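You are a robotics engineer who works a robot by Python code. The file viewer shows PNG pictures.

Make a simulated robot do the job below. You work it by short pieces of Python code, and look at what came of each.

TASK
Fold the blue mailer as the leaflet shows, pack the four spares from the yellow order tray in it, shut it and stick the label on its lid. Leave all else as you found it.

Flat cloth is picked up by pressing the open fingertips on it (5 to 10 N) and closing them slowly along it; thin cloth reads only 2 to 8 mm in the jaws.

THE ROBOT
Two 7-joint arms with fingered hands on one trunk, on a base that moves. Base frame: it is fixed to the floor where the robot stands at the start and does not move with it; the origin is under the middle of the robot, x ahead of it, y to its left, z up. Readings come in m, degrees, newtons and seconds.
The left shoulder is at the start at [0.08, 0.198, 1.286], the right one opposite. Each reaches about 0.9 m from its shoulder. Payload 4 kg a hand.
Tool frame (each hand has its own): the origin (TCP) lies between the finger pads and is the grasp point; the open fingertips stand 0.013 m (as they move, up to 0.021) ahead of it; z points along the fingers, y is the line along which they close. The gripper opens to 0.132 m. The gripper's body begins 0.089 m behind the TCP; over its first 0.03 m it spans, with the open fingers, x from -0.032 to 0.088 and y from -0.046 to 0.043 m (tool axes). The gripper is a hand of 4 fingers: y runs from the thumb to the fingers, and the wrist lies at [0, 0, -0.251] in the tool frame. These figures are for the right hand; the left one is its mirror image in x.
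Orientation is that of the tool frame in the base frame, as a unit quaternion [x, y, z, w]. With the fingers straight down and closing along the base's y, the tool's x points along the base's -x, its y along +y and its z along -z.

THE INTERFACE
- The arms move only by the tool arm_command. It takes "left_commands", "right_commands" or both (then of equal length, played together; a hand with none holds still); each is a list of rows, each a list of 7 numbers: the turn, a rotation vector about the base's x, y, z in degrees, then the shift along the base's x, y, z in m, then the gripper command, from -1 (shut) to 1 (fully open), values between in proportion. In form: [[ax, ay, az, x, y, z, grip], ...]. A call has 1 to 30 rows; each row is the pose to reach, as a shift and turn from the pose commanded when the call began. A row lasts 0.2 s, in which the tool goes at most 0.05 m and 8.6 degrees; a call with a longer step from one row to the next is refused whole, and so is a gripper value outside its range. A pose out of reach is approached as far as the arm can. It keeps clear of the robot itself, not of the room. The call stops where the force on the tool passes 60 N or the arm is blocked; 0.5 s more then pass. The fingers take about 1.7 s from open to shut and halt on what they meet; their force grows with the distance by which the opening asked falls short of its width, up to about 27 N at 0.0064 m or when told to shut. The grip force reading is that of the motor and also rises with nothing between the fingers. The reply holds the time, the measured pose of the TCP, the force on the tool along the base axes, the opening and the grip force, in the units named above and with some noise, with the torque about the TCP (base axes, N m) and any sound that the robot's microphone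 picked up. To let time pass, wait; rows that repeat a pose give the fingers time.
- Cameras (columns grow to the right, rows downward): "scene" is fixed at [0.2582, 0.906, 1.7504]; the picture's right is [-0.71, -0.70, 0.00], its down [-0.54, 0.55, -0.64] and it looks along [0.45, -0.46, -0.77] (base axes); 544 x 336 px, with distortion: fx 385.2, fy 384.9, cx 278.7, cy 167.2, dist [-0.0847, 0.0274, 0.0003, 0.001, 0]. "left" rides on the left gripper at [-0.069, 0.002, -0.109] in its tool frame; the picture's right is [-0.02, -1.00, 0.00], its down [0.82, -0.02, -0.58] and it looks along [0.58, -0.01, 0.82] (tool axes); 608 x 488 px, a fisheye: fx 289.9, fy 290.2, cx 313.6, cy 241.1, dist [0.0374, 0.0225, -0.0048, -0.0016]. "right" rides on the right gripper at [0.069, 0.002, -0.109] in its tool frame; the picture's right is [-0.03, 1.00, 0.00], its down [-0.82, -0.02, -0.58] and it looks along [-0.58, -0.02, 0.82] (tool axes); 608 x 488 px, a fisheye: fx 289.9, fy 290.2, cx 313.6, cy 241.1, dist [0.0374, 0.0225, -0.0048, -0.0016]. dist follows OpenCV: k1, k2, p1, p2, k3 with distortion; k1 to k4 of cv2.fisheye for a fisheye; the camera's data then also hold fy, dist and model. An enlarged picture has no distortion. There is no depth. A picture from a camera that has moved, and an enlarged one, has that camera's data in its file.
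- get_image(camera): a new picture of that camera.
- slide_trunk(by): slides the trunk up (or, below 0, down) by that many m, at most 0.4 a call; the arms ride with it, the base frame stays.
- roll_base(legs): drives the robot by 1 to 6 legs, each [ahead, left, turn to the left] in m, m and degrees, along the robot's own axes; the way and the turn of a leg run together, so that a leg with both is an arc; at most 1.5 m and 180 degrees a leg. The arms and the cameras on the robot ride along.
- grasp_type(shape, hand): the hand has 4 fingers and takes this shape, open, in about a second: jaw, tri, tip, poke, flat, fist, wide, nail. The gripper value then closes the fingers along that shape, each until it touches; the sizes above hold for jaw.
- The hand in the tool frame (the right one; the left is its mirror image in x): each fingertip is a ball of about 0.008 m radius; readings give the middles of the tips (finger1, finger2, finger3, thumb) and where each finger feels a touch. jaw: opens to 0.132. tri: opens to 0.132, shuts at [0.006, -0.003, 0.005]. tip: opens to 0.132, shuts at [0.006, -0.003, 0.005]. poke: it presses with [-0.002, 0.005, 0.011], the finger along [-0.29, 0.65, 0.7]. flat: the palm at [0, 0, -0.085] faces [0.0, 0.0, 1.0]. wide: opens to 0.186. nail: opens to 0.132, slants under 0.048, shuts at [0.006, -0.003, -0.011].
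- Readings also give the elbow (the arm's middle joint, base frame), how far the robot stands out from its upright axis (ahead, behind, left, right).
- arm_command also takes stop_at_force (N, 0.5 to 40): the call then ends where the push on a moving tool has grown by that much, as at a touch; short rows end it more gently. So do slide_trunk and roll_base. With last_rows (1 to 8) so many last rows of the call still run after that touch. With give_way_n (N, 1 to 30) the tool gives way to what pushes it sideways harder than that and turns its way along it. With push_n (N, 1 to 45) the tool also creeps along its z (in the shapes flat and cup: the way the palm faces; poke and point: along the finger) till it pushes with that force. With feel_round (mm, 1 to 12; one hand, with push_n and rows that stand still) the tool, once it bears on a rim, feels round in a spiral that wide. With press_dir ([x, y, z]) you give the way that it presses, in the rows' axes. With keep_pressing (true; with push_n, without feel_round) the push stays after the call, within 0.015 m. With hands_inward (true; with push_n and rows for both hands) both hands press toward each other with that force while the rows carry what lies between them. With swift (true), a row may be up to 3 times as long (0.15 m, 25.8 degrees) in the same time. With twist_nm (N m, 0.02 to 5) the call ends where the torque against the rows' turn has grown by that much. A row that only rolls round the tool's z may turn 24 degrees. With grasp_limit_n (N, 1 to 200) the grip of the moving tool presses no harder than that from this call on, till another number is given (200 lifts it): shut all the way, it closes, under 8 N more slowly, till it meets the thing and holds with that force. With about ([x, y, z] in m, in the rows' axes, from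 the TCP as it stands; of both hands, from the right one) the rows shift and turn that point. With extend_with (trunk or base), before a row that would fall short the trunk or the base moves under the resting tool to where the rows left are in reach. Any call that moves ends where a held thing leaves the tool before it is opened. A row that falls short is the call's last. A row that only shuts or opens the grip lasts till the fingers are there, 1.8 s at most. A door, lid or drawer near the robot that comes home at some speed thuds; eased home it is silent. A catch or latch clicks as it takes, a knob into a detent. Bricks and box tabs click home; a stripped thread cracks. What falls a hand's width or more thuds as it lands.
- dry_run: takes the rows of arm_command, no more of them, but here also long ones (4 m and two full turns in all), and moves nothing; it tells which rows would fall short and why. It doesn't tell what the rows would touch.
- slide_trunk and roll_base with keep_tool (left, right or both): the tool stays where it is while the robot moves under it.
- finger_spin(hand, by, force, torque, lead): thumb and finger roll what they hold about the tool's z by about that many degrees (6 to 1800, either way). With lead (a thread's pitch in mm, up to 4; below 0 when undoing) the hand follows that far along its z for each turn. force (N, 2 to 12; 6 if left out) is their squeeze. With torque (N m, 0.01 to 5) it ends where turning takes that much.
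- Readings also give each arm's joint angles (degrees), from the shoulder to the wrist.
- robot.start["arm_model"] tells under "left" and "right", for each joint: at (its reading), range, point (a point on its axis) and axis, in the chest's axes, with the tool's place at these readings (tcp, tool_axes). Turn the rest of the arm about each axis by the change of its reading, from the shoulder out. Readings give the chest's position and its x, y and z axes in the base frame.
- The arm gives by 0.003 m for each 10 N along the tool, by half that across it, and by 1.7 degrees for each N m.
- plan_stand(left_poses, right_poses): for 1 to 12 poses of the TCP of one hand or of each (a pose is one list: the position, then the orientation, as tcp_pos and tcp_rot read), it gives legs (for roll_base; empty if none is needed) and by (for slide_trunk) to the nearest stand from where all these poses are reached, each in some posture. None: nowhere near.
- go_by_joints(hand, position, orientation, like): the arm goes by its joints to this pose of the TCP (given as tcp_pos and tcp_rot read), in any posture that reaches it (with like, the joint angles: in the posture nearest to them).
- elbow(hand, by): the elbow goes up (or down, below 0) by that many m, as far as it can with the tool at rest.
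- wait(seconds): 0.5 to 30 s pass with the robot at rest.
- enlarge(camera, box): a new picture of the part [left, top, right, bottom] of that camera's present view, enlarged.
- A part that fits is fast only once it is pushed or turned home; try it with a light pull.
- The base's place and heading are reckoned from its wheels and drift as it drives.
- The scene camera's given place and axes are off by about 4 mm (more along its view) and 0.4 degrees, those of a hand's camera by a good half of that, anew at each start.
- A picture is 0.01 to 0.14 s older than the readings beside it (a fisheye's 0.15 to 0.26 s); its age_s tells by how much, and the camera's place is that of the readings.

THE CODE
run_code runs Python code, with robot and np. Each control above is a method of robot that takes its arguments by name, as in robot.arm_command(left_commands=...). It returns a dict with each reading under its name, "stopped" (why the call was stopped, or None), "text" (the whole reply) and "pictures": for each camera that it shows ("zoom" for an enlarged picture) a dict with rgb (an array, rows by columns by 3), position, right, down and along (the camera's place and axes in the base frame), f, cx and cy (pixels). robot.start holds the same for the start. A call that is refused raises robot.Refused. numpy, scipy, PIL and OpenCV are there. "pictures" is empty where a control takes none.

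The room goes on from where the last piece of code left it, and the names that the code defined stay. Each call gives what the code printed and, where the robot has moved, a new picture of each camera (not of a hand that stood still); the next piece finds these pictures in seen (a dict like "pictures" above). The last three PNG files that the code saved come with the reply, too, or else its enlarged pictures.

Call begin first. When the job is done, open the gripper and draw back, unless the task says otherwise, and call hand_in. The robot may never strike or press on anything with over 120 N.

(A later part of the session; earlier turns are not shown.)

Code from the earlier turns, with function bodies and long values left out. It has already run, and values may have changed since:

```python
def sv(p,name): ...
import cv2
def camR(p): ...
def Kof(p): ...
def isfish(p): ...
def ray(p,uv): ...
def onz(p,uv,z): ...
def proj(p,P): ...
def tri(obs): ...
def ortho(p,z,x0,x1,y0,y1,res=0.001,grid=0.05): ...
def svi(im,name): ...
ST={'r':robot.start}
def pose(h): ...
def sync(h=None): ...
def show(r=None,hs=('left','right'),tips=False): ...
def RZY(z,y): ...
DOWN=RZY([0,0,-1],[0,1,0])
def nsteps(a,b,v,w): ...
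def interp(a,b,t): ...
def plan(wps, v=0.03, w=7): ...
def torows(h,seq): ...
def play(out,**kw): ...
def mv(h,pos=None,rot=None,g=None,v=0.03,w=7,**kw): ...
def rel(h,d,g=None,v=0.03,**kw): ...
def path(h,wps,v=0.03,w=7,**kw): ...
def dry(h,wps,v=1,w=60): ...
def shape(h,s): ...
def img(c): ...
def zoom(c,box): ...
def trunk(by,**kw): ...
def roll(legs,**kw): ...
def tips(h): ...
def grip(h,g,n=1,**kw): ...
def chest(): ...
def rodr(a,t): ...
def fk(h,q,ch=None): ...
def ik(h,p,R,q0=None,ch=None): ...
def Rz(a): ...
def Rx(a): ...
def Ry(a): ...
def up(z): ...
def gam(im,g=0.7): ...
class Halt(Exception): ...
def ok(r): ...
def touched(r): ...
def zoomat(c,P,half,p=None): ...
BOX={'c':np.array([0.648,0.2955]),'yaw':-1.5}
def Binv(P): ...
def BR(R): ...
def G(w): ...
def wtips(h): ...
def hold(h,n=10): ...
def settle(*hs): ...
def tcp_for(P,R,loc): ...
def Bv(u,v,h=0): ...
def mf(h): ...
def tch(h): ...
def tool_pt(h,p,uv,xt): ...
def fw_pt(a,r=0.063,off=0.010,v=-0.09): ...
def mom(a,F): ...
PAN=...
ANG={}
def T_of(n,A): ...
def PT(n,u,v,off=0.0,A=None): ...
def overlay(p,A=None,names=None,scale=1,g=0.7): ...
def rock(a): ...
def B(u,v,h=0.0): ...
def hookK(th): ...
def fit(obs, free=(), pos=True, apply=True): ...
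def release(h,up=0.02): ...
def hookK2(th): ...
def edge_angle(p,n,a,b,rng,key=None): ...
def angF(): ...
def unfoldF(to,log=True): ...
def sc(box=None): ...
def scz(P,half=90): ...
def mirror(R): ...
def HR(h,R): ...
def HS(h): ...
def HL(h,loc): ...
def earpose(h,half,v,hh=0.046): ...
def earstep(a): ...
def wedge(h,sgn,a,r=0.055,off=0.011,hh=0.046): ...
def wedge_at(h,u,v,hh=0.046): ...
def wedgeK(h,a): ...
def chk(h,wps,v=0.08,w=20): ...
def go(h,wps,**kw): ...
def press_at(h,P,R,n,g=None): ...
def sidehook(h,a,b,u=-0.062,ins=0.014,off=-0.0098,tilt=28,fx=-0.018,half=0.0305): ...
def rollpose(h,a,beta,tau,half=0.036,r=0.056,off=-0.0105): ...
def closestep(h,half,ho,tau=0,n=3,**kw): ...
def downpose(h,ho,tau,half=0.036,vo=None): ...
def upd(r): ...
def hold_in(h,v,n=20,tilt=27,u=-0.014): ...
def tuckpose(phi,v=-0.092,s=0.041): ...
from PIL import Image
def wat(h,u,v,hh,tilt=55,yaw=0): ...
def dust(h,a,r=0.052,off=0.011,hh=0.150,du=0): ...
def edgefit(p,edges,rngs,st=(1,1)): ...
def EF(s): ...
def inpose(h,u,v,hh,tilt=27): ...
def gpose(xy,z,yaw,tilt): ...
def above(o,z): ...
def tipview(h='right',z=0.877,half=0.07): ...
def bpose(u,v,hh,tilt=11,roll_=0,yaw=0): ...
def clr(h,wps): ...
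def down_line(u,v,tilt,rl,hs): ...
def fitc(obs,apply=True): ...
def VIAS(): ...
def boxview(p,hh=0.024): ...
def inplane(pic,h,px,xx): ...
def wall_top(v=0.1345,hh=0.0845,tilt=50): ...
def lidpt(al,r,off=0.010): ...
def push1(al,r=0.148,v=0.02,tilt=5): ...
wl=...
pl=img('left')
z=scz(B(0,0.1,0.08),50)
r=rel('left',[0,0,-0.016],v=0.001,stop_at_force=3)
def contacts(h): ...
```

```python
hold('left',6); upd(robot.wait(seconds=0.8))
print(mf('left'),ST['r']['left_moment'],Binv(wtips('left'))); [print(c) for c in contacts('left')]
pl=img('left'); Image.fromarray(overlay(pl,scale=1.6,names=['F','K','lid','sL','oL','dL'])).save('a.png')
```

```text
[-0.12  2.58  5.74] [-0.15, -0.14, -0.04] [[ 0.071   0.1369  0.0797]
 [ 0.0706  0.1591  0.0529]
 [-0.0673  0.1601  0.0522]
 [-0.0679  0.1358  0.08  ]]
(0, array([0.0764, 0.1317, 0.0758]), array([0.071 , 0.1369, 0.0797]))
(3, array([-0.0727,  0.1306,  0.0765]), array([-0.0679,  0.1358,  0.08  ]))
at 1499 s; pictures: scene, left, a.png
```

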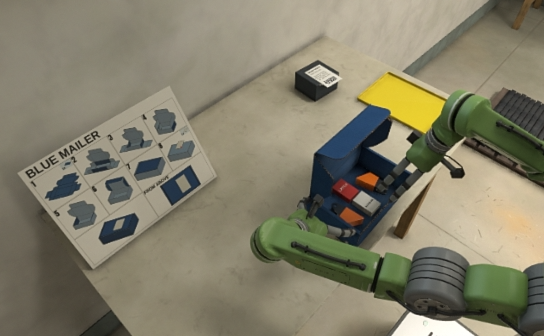

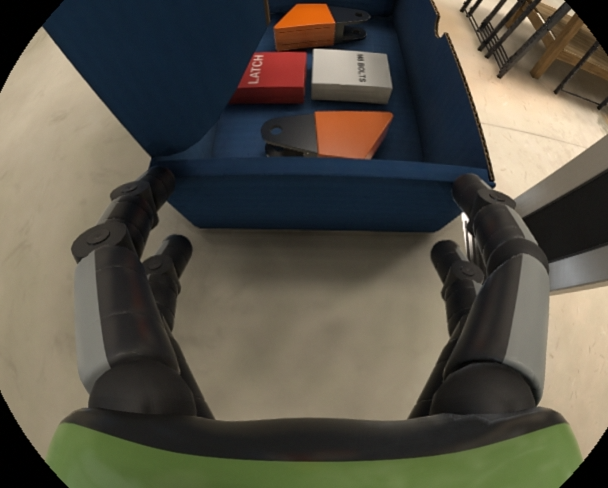

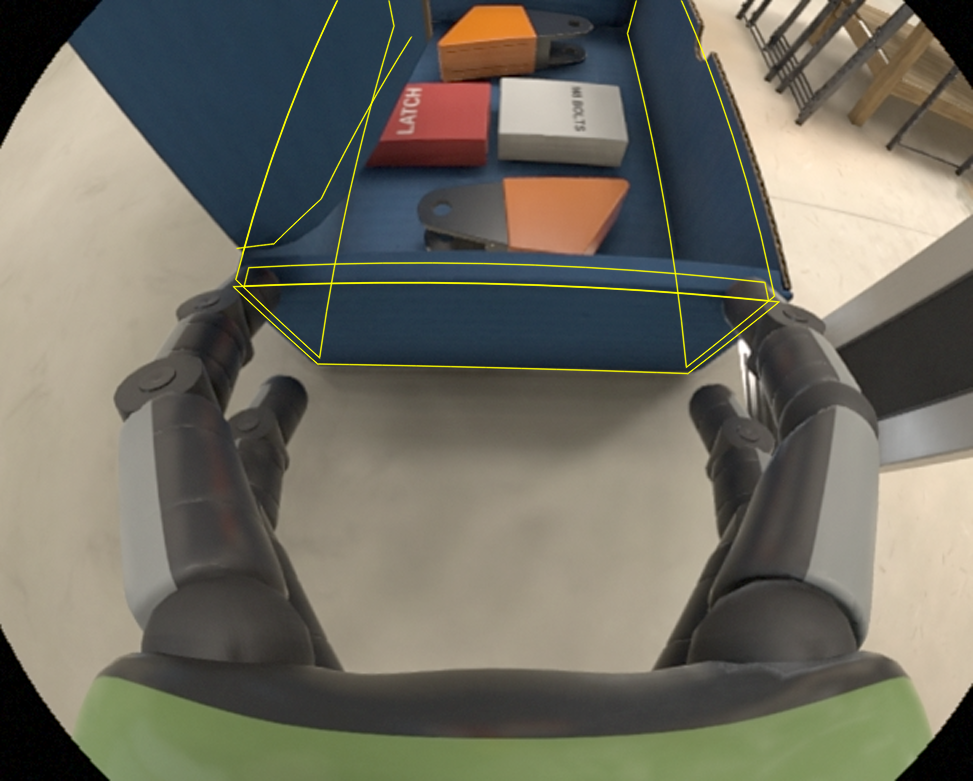

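```python
release('left',0.012)
go('left',[wall_top(0.1305,0.092)],v=0.003); settle('left'); print(Binv(wtips('left'))[[0,3]])
r=rel('left',[0,0,-0.012],v=0.001,stop_at_force=3); print(r['stopped']); settle('left')
for n in (6,14):
    hold('left',n); upd(robot.wait(seconds=0.8))
    print(mf('left'),ST['r']['left_moment']); [print(c) for c in contacts('left')]
pl=img('left'); Image.fromarray(overlay(pl,scale=1.6,names=['F','K','lid','sL','oL','dL'])).save('a.png')
```

```text
[[ 0.0696  0.1296  0.0919]
 [-0.0692  0.1292  0.093 ]]
stopped in row 10 (left hand): the force on the tool changed by as much as was asked; the commanded pose now lies on the row's line, as far along as the tool got
[-0.5   0.17  5.6 ] [-0.1, 0.06, 0.04]
(0, array([0.0747, 0.1276, 0.0778]), array([0.0684, 0.1295, 0.084 ]))
(3, array([-0.0754,  0.1285,  0.0773]), array([-0.0692,  0.1304,  0.085 ]))
[-1.69  0.16 14.49] [-0.26, 0.25, 0.05]
(0, array([0.0748, 0.1292, 0.0795]), array([0.0694, 0.1316, 0.0858]))
(3, array([-0.0763,  0.1298,  0.078 ]), array([-0.0689,  0.1327,  0.0867]))
at 1510 s; pictures: scene, left, a.png
```

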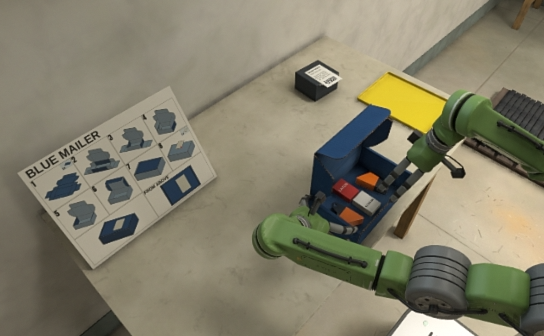

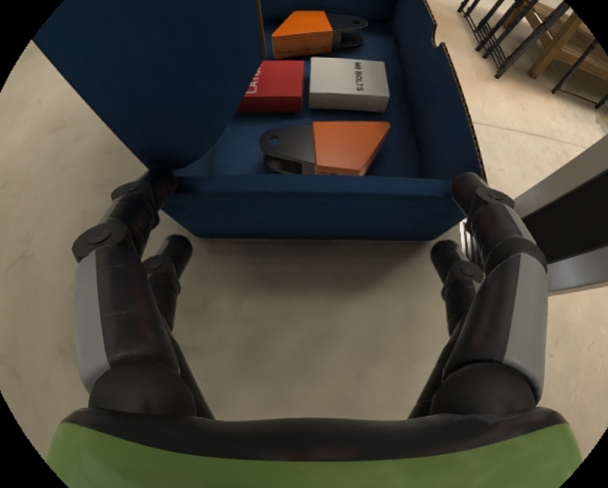

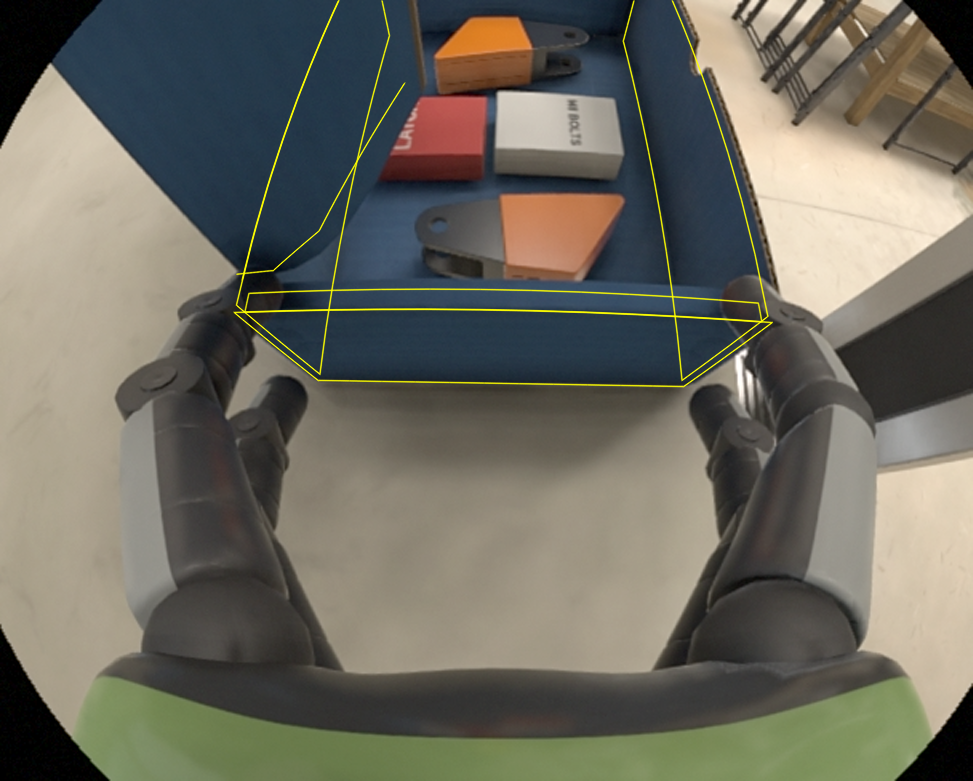

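```python
hold('left',22); upd(robot.wait(seconds=0.8)); print(mf('left')); [print(c) for c in contacts('left')]
BOX['c']=BOX['c']+np.array([-0.0008,-0.0012])
w=[bpose(-0.09,-0.0,0.23,12)+(-1,),bpose(-0.07,0.02,0.295,12),bpose(0.03,0.02,0.297,10),push1(-5,0.212),push1(-5,0.148)]
print(dry('right',w))
clr('right',w)
```

```text
[-3.36 -0.31 21.59]
(0, array([0.0751, 0.1287, 0.0793]), array([0.0693, 0.1317, 0.0857]))
(3, array([-0.0764,  0.1293,  0.0784]), array([-0.0693,  0.1309,  0.0865]))
right hand would fall short: row 2, 3 (row 2: joint 3, 6 at its end (1 is at the shoulder); short by 0.058 m and 0.0 degrees; another posture of the arm reaches the last pose; with extend_with the robot looks for a place from which the rows are in reach)
right fingertips at the last pose, as now bent (base frame): [[0.654, 0.385, 1.073], [0.69, 0.386, 1.076], [0.695, 0.238, 1.076], [0.66, 0.237, 1.073]]
   [ -35.  -32.   94.   65.   63. -159.    9.] 0.0 [0.249 0.209]
   [ -36.  -22.   94.   62.   65. -163.   12.] 22.9 [0.238 0.213]
   [ -29.   11.   82.   34.   68. -163.    7.] 0.0 [0.212 0.273]
   [ -23.   48.   41.   27.   57. -147.  -11.] 0.0 [0.245 0.358]
   [ -23.   41.   38.   35.   52. -140.  -16.] 0.0 [0.237 0.348]
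at 1513 s; pictures: scene
```

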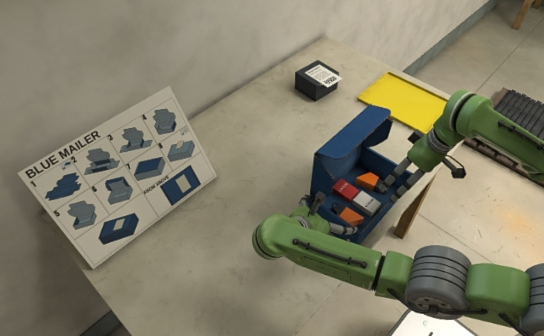

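```python
w=[bpose(-0.08,-0.0,0.22,24)+(-1,),bpose(-0.045,0.02,0.292,32),bpose(0.03,0.02,0.295,22),bpose(0.09,0.02,0.293,12),push1(-5,0.205),push1(-5,0.148)]
clr('right',w)
go('right',w,v=0.02,w=6); settle('right')
z=scz(B(0.03,0,0.16),80); Image.fromarray(overlay(z,names=['lid','tuck','dR','F'])).save('a.png'); print(mf('right'),tch('right'))
```

```text
[ -39.  -44.   94.   74.   33. -131.  -11.] 0.0 [0.272 0.205]
   [ -42.  -31.   94.   71.   30. -136.  -10.] 0.0 [0.257 0.2  ]
   [ -32.   -4.   88.   45.   44. -141.  -11.] 0.0 [0.215 0.243]
   [ -26.   24.   72.   26.   51. -143.  -12.] 0.0 [0.219 0.303]
   [ -23.   46.   49.   18.   51. -138.  -17.] 0.0 [0.243 0.352]
   [ -23.   39.   47.   23.   47. -133.  -21.] 0.0 [0.236 0.344]
[-0.42 -0.21  0.28] None
at 1519 s; pictures: scene, right, a.png
```

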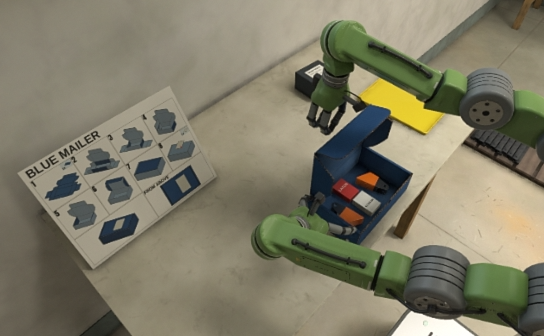

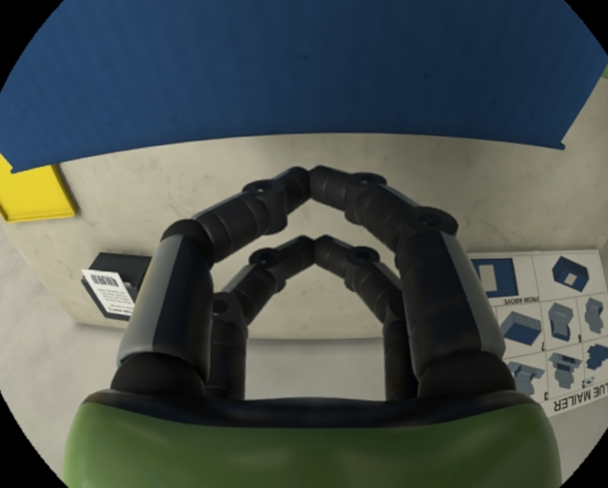

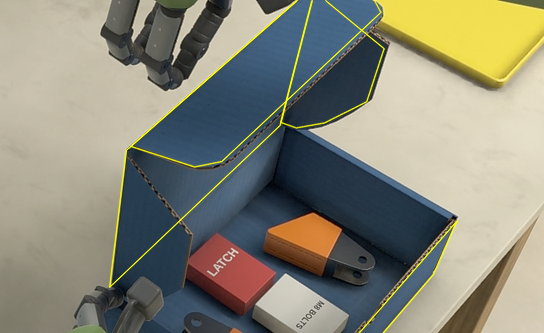

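```python
def lidsteps(a0,a1,st=5,lim=5,**k):
    for a in np.arange(a0+st,a1+0.1,st):
        ok(path('right',[push1(a-st/2,**k),push1(a,**k)],v=0.005,w=3)); settle('right'); f=mf('right'); print(a,f,mf('left'))
        if np.linalg.norm(f)>lim: print('LIMIT'); return a
    return a
a=lidsteps(-5,30)
ANG['lid']=a
z=scz(B(0.0,0,0.14),80); Image.fromarray(overlay(z,names=['lid','tuck','dR','dL'])).save('a.png')
Image.fromarray(gam(img('left')['rgb'],0.6)).save('b.png')
```

```text
0.0 [0.25 0.24 0.08] [-1.29  0.82 21.4 ]
5.0 [-0.12  0.18  0.1 ] [-1.82  0.93 21.9 ]
10.0 [ 0.46  0.45 -0.01] [ 0.42  1.82 22.29]
15.0 [ 1.14 -0.27  0.51] [ 1.13  2.02 22.13]
20.0 [1.5  0.49 0.49] [ 0.58  1.88 22.78]
25.0 [ 1.48 -0.01  1.41] [ 0.63  1.42 22.46]
30.0 [ 7.19 -0.66  1.61] [ 1.7   0.17 23.44]
LIMIT
at 1531 s; pictures: scene, right, a.png, b.png
```

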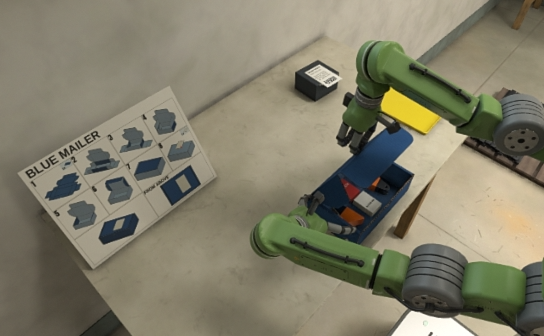

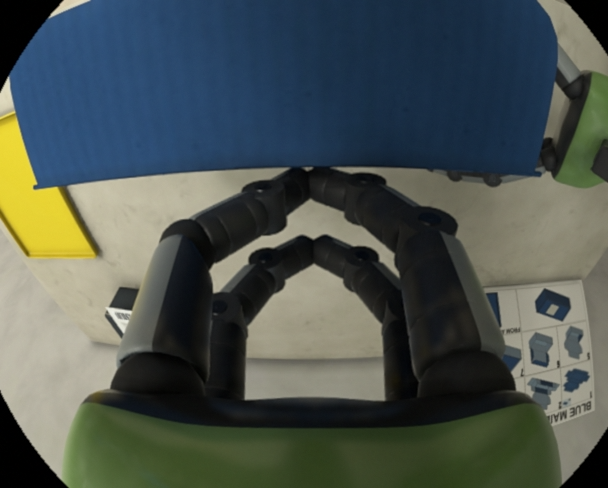

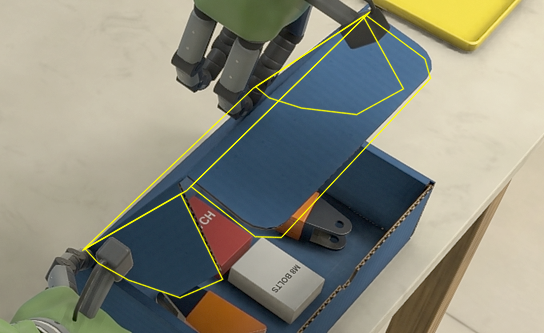

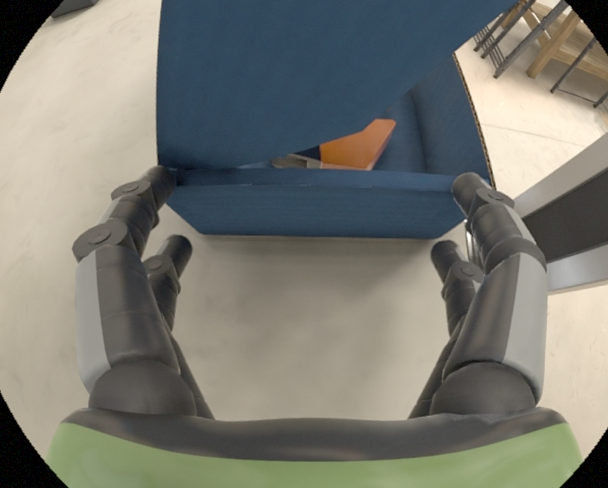

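```python
print(tch('left'),tch('right'),ST['r']['right_moment'],ST['r']['left_moment'])
z1=zoom('left',[120,110,320,230]); Image.fromarray(gam(z1['rgb'],0.55)).save('a.png')
z=scz(B(0.05,0.11,0.09),40); Image.fromarray(gam(z['rgb'],0.6)).save('b.png')
ok(path('right',[push1(27),push1(24)],v=0.004,w=3)); settle('right'); print(mf('right'),mf('left'))
z1=zoom('left',[120,110,320,230]); Image.fromarray(gam(z1['rgb'],0.55)).save('c.png')
```

```text
[[-0.0135, 0.0751, 0.0118], None, None, [-0.0142, -0.0761, 0.012]] None [-0.03, -0.09, 0.01] [-0.48, 0.51, -0.34]
[0.8  0.08 0.68] [ 2.32  0.28 22.51]
at 1533 s; pictures: scene, right, a.png, b.png, c.png
```

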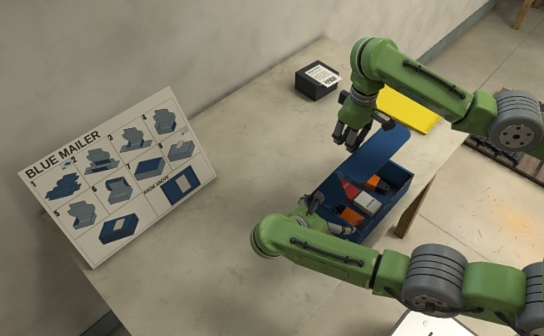

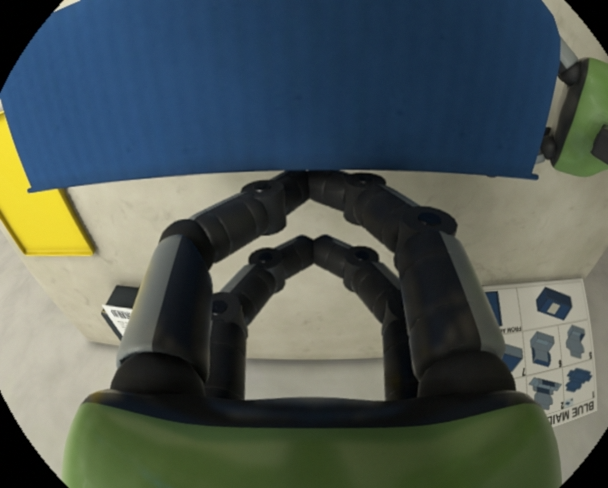

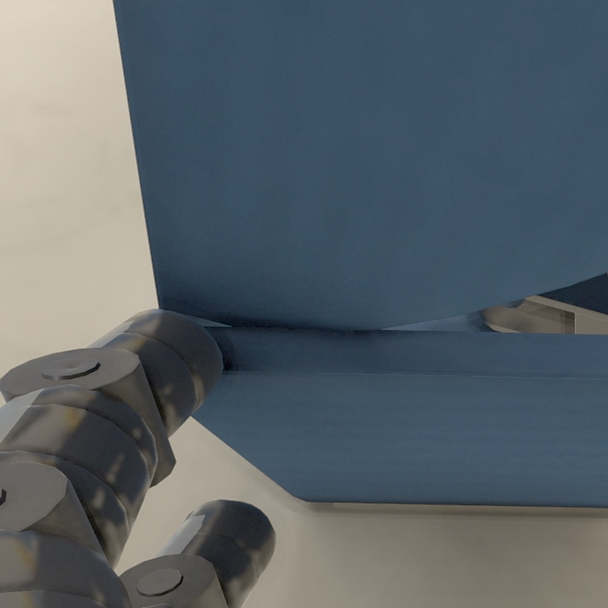

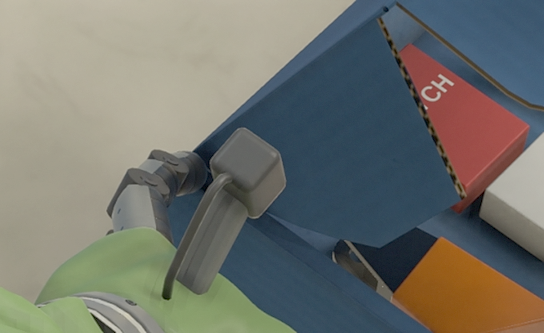

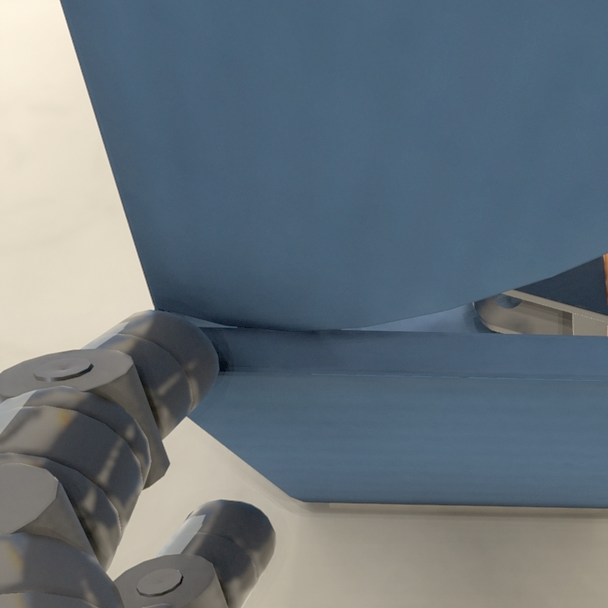

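```python
ok(path('right',[push1(18),push1(10),push1(2)],v=0.008,w=3)); settle('right'); print(mf('right'))
w=[push1(0,0.205),bpose(0.07,-0.10,0.29,14),bpose(0.04,-0.19,0.27,16),wat('right',0.03,0.21,0.20,35,-15),wat('right',0.04,0.17,0.11,45,-8)+(1,)]
clr('right',w)
go('right',w,v=0.025,w=7); settle('right'); upd(robot.wait(seconds=0.5))
pr=img('right'); Image.fromarray(gam(pr['rgb'],0.6)).save('a.png')
r=edgefit(pr,EF(-1),{'lid':(-4,16),'dR':(65,110)},(0.5,1)); print(r); ANG.update(r[0])
Image.fromarray(overlay(pr,scale=1.6,names=['lid','dR','sR','oR'])).save('b.png')
z=scz(B(0.0,0,0.14),80); Image.fromarray(overlay(z,names=['lid','tuck','dR','dL'])).save('c.png')
```

```text
[-0.07  0.02 -0.03]
   [ -24.   40.   62.   10.   50. -137.  -17.] 0.0 [0.235 0.333]
   [ -13.    3.   91.   31.   55. -145.  -22.] 0.0 [0.215 0.293]
   [  -2.  -13.   94.   47.   58. -146.  -32.] 0.0 [0.203 0.287]
   [  21.   -8.   94.   16.   84. -132.   49.] 0.0 [0.198 0.33 ]
   [  20.   -0.   72.   16.   85. -121.   30.] 0.0 [0.213 0.349]
({'lid': 15.5, 'dR': 65.0}, 77, 4)
at 1546 s; pictures: scene, right, left, a.png, b.png, c.png
```

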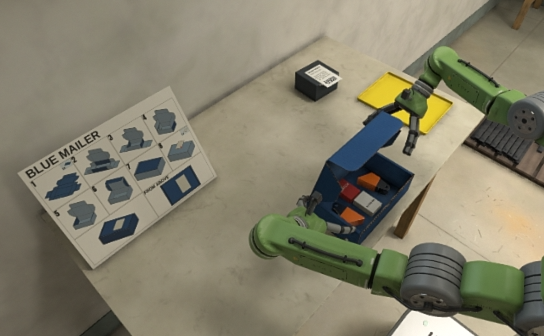

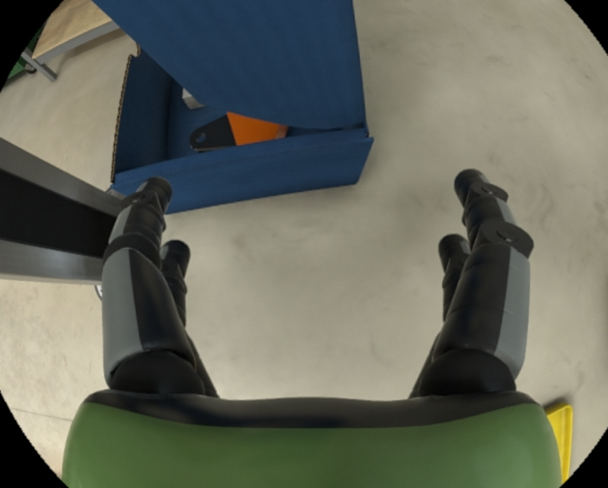

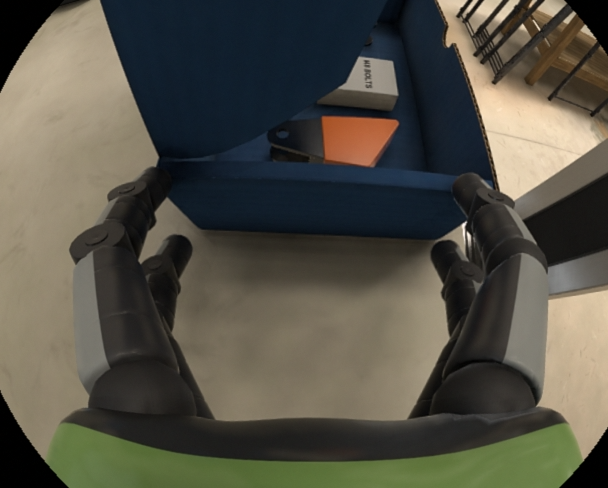

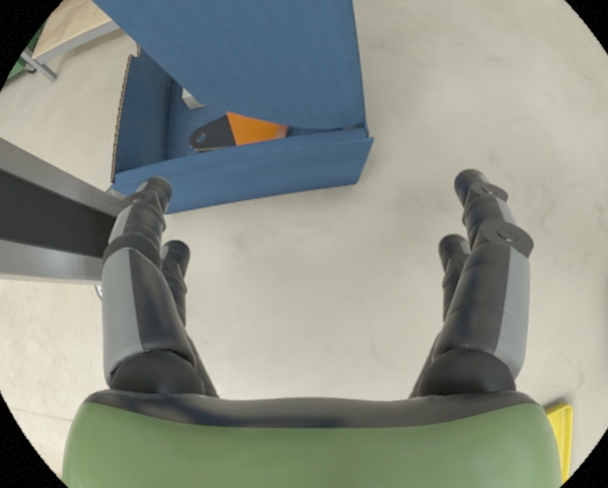

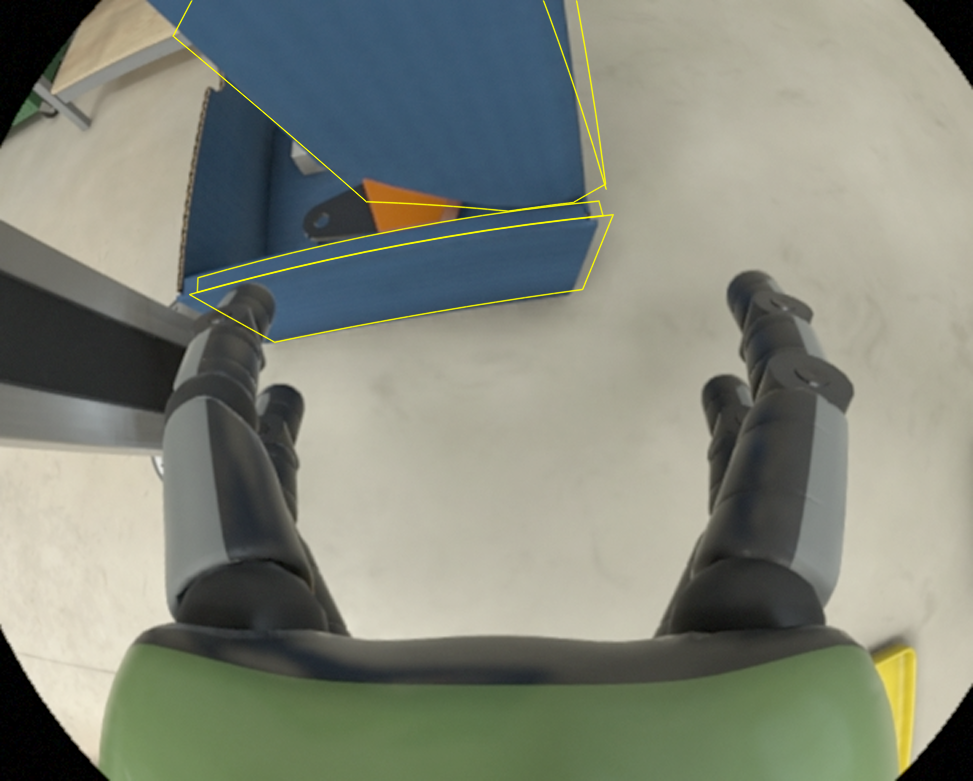

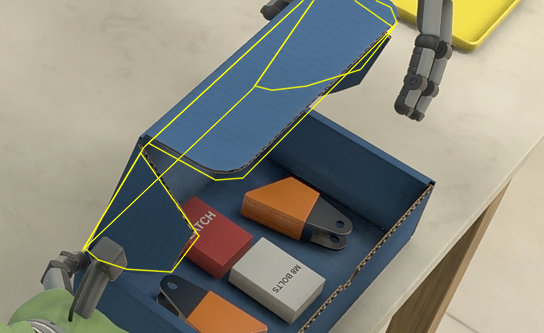

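```python
print(mf('left')); [print(c) for c in contacts('left')]
release('left',0.02)
go('left',[wall_top(0.19,0.13),wat('left',-0.01,0.26,0.17,40,-12)],v=0.02)
go('right',[wat('right',-0.04,0.19,0.15,35,-10),bpose(-0.085,-0.16,0.15,30,0,-20),bpose(-0.075,-0.120,0.115,35)],v=0.02,w=7); settle('right'); upd(robot.wait(seconds=0.5))
pr=img('right'); PR1=pr; Image.fromarray(gam(pr['rgb'],0.6)).save('a.png'); print(Binv(pr['position']))
z1=zoomat('right',B(0.05,-0.122,0.10),60); Image.fromarray(gam(z1['rgb'],0.55)).save('b.png')
```

```text
[ 6.45  3.02 23.31]
(0, array([0.0808, 0.129 , 0.0753]), array([0.0762, 0.1346, 0.0797]))
(3, array([-0.0708,  0.1315,  0.075 ]), array([-0.0637,  0.1343,  0.0819]))
t 1552.8 stopped: stopped in row 11 (right hand): the arm was blocked (arm near the robot's body); the commanded pose is now the measured one
  left [0.5233 0.5611 1.0139] z [ 0.15 -0.62 -0.77] y [ 0.97  0.24 -0.  ] F [0.5, -0.3, -0.3] w 0.1196 gf 0.1
  right [0.4998 0.0906 0.9989] z [ 0.08  0.33 -0.94] y [0.96 0.24 0.17] F [0.0, -0.1, -0.1] w 0.1317 gf 0.1
  > right joints allow a turn about the tool's z of: [140.0, -230.0]
  > stops so far: 4
  > stopped in row 11 (right hand): the arm was blocked (arm near the robot's body); the commanded pose is now the measured one
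Traceback (most recent call last):
  File "code156", line 5, in <module>
    go('right',[wat('right',-0.04,0.19,0.15,35,-10),bpose(-0.085,-0.16,0.15,30,0,-20),bpose(-0.075,-0.120,0.115,35)],v=0.02,w=7); settle('right'); upd(robot.wait(seconds=0.5))
    ~~^^^^^^^^^^^^^^^^^^^^^^^^^^^^^^^^^^^^^^^^^^^^^^^^^^^^^^^^^^^^^^^^^^^^^^^^^^^^^^^^^^^^^^^^^^^^^^^^^^^^^^^^^^^^^^^^^^^^^^^^^^
  File "code62", line 7, in go
    chk(h,wps); return ok(path(h,wps,**kw))
                       ~~^^^^^^^^^^^^^^^^^^
  File "code17", line 4, in ok
    show(r); raise Halt()
             ^^^^^^^^^^^^
Halt
at 1553 s; pictures: scene, right, left
```

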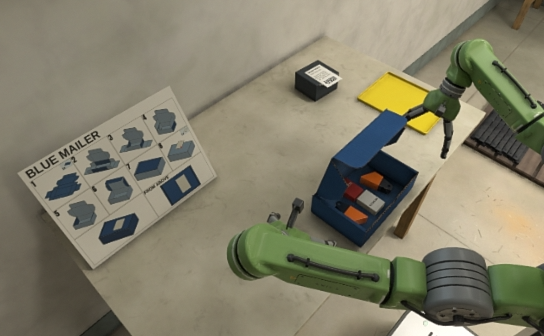

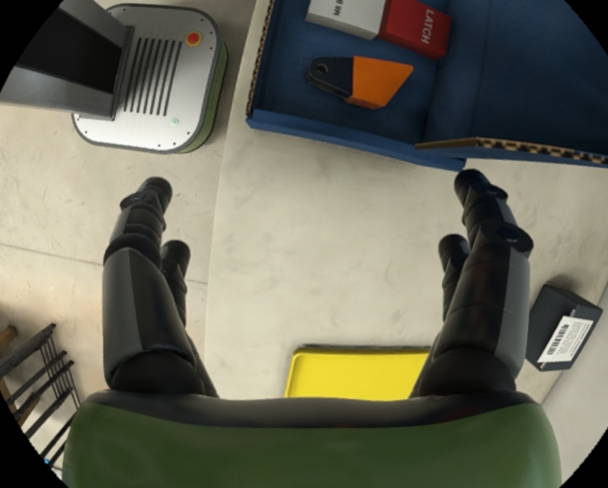

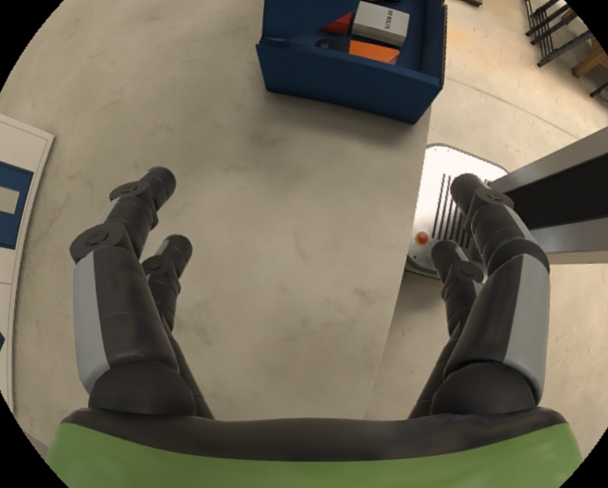

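```python
pr=seen['right']; pl=seen['left']
z=scz(B(0.0,0,0.10),80); Image.fromarray(gam(z['rgb'],0.7)).save('a.png')
Image.fromarray(cv2.resize(gam(pr['rgb'],0.6)[0:220,220:608],None,fx=2.5,fy=2.5,interpolation=cv2.INTER_CUBIC)).save('b.png')
Image.fromarray(cv2.resize(gam(pl['rgb'],0.6)[0:150,230:480],None,fx=3.5,fy=3.5,interpolation=cv2.INTER_CUBIC)).save('c.png')
print(Binv(pr['position']),Binv(pl['position']),ST['r']['right_joint angles'])
```

```text
[-0.0801 -0.1653  0.2689] [-0.0141  0.2897  0.2883] [12.3, -38.0, 95.6, 50.9, 71.4, -135.6, 29.0]
at 1553 s; pictures: a.png, b.png, c.png
```

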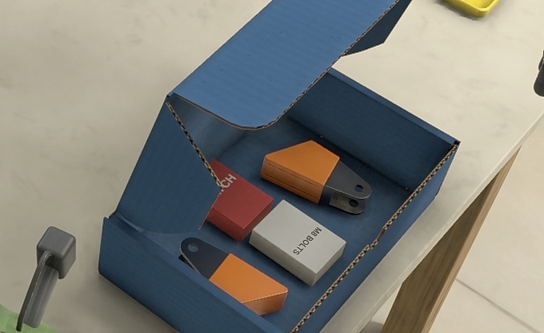

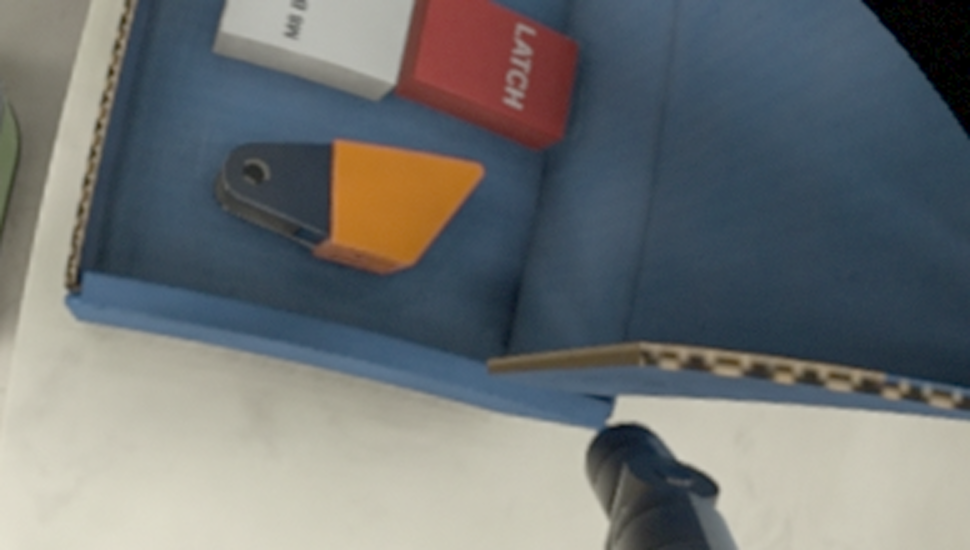

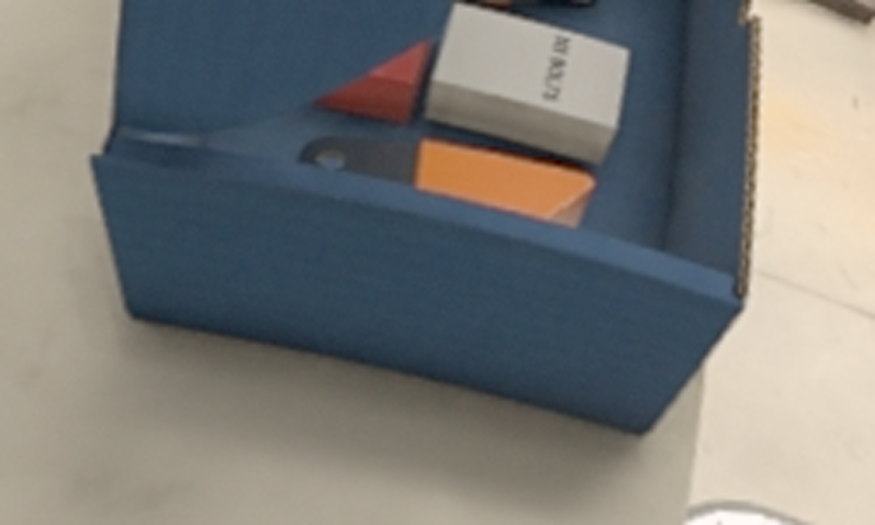

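```python
def rp(x,y): return (220+(x+0.5)/2.5-0.5,(y+0.5)/2.5-0.5)
def lp(x,y): return (230+(x+0.5)/3.5-0.5,(y+0.5)/3.5-0.5)
fitc([(pr,rp(66,301),1,(-0.0845,-0.132,0.0765)),(pr,rp(612,418),1,(0.0845,-0.132,0.0765)),(pl,lp(91,156),1,(0.0845,0.132,0.0765)),(pl,lp(742,307),1,(-0.0845,0.132,0.0765)),(pl,lp(130,315),1,(0.0845,0.132,-0.002)),(pl,lp(646,434),1,(-0.0845,0.132,-0.002))])
ANG.update(lid=13,dR=86)
fit([(pr,rp(490,366),1,'dR',0.235,-0.186),(pr,rp(642,351),1,'dR',0.295,-0.186)],free=('lid','dR'),pos=False)
Image.fromarray(overlay(pr,scale=1.6,names=['lid','dR','sR','oR','F'])).save('a.png')
Image.fromarray(overlay(z,names=['lid','tuck','dR','dL','sR','sL','F'])).save('b.png')
```

```text
{'c': array([0.5355, 0.2693]), 'yaw': np.float64(1.7499403907792073), 'tilt': 0} [-0.4  1.2  0.7  7.4  1.6  3.6 -1.5  3.2  1.   3.8 -1.9  3.9]
box [0.5355 0.2693] 1.75 {'lid': 12.6, 'dR': 79.3} res [3.2 0.7]
at 1553 s; pictures: a.png, b.png
```

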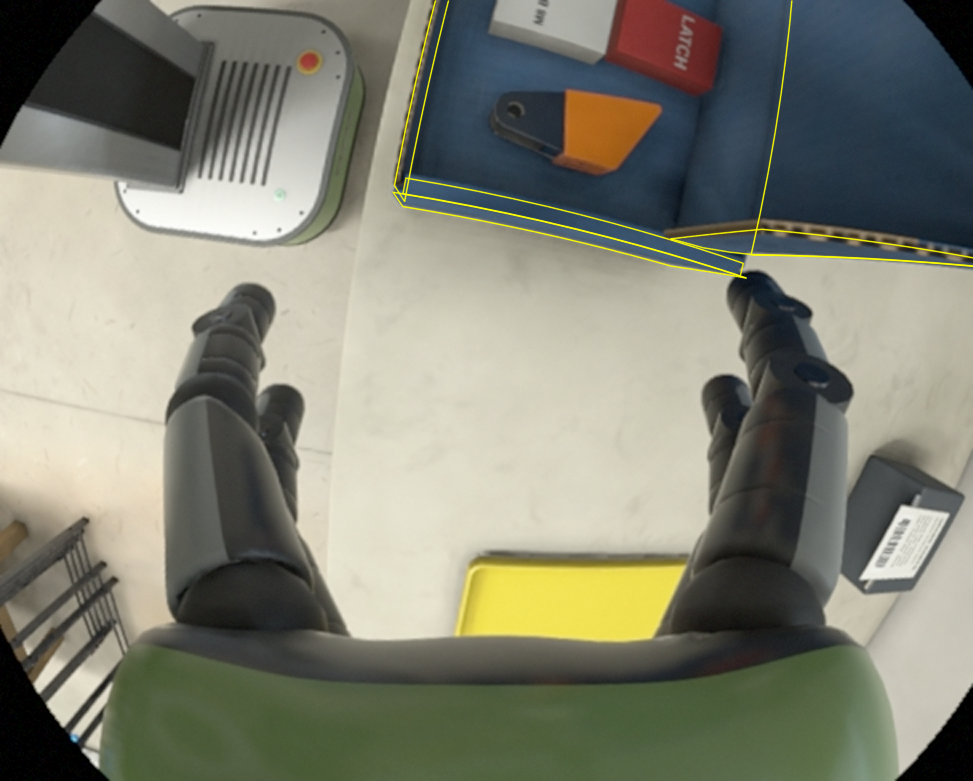

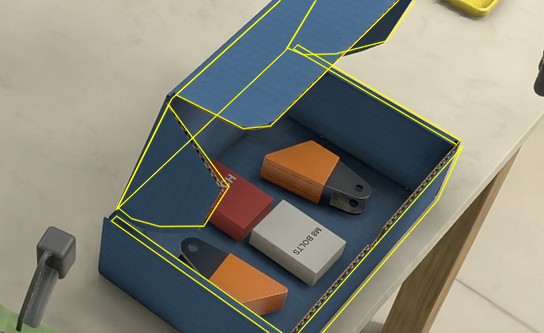

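```python
def dust2(h,a,w=0.052,d=0.080,off=0.010,lid=None):
    n='dR' if h=='right' else 'dL'; s=-1 if h=='right' else 1
    A={n:a}; 
    if lid is not None: A['lid']=lid
    c=Binv(PT(n,0.161+d,s*(0.119+w),-off,A)); return wat(h,c[0],abs(c[1]),c[2],56,-8)
ANG['lid']=12.6
for h in ('right','left'):
    print(h,[Binv(dust2(h,a)[0]+dust2(h,a)[1].apply(HL(h,[0.018,0,0.005]))).round(3) for a in (80,105,130)])
    clr(h,[wat(h,0.02,0.19,0.15,50,-10),dust2(h,75),dust2(h,105),dust2(h,130)])
grip('right',-1,9); grip('left',-1,9)
go('right',[wat('right',0.0,0.20,0.15,40,-10),wat('right',0.018,0.175,0.145,56,-8)],v=0.015,w=5)
go('left',[wat('left',0.01,0.21,0.15,50,-10),wat('left',0.018,0.175,0.145,56,-8)],v=0.015,w=5)
settle('left','right'); upd(robot.wait(seconds=0.5))
pr=img('right'); pl=img('left')
Image.fromarray(overlay(pr,scale=1.3,names=['lid','dR','sR','oR','F'])).save('a.png');Image.fromarray(overlay(pl,scale=1.3,names=['lid','dL','sL','oL','F'])).save('b.png')
```

```text
right [array([ 0.021, -0.138,  0.144]), array([ 0.017, -0.115,  0.143]), array([ 0.024, -0.093,  0.144])]
   [  27.   -7.   78.   22.   99. -135.   40.] 0.0 [0.197 0.339]
   [  23.   -9.   75.   23.  102. -130.   37.] 0.0 [0.196 0.329]
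   [  20.  -14.   78.   26.  100. -127.   37.] 0.0 [0.189 0.312]
   [  17.  -14.   77.   28.   99. -124.   37.] 0.0 [0.19  0.307]
left [array([0.021, 0.138, 0.144]), array([0.017, 0.115, 0.143]), array([0.024, 0.093, 0.144])]
   [  26.  -18.   86.   24.   96. -128.   39.] 0.0 [0.177 0.308]
   [  21.  -18.   83.   25.   98. -123.   35.] 0.0 [0.18  0.301]
   [  18.  -23.   84.   28.   96. -119.   35.] 0.0 [0.177 0.286]
   [  15.  -22.   84.   29.   94. -116.   36.] 0.0 [0.181 0.283]
at 1572 s; pictures: scene, right, left, a.png, b.png
```

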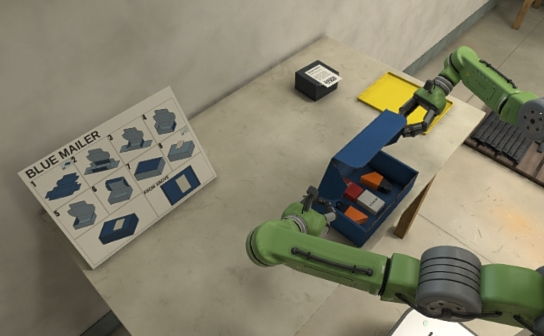

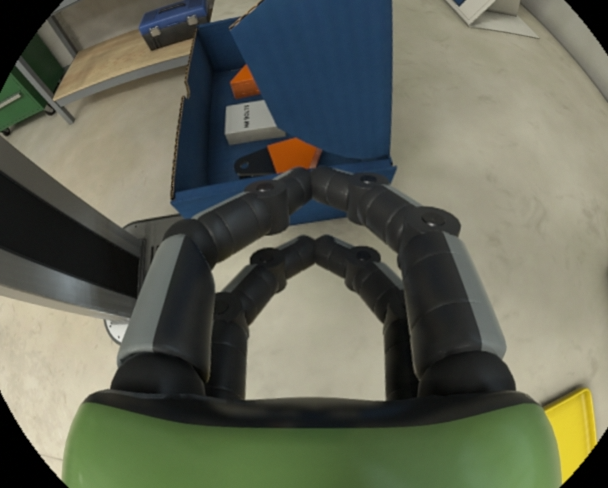

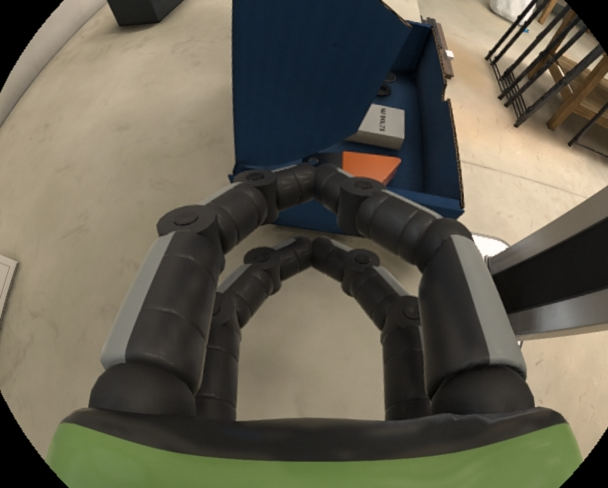

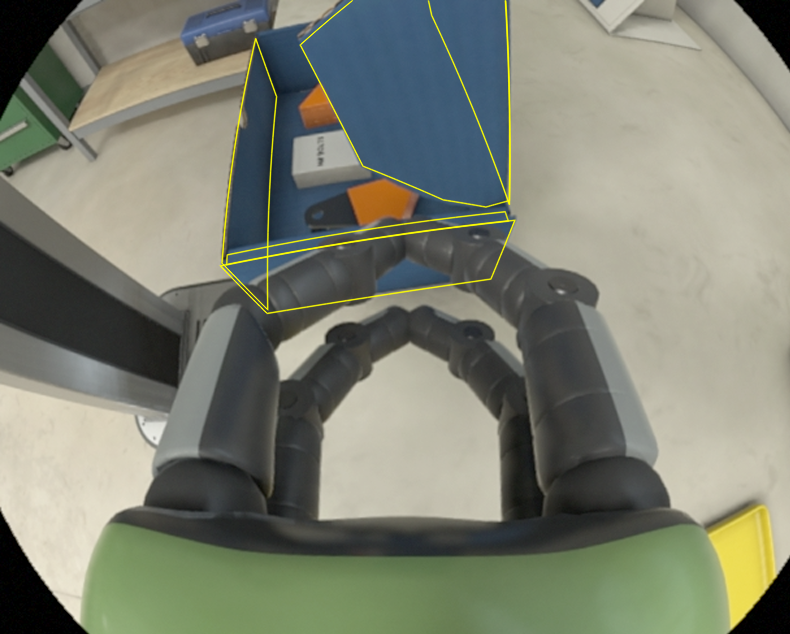

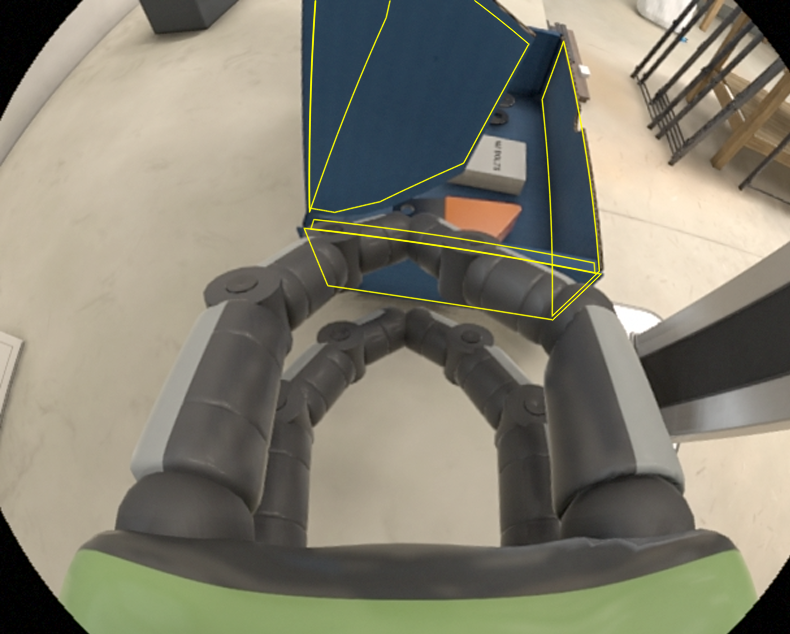

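```python
r=roll([[-0.025,0,0]],keep_tool='both'); print(r['stopped']); upd(robot.wait(seconds=1.5)); sync()
BOX['c']=BOX['c']+np.array([0,0.0015])
def both(aR,aL,v=0.004):
    ok(play(plan({'right':[dust2('right',aR)],'left':[dust2('left',aL)]},v,3))); settle('left','right'); print(aR,aL,mf('right'),mf('left'))
both(70,76); both(82,87); both(94,97); both(106,107); both(116,116)
def flapview():
    pr=img('right'); pl=img('left')
    Image.fromarray(overlay(pr,scale=1.3,names=['lid','dR','sR','oR','F'])).save('a.png');Image.fromarray(overlay(pl,scale=1.3,names=['lid','dL','sL','oL','F'])).save('b.png')
    z=scz(B(0.0,0,0.14),80); Image.fromarray(overlay(z,names=['lid','tuck','dR','dL','F','sR'])).save('c.png')
ANG.update(dR=116,dL=116); flapview()
```

```text
None
70 76 [ 0.   -0.27  0.19] [-0.24  0.26 -0.25]
82 87 [-0.21 -0.22  0.27] [-0.19  0.1   0.01]
94 97 [-0.16 -0.44  0.47] [-0.21  1.24  0.01]
106 107 [-0.36 -1.3   0.5 ] [-0.06  1.22  0.03]
116 116 [ 0.09 -1.54 -0.22] [-0.31  0.8  -0.1 ]
at 1583 s; pictures: scene, right, left, a.png, b.png, c.png
```

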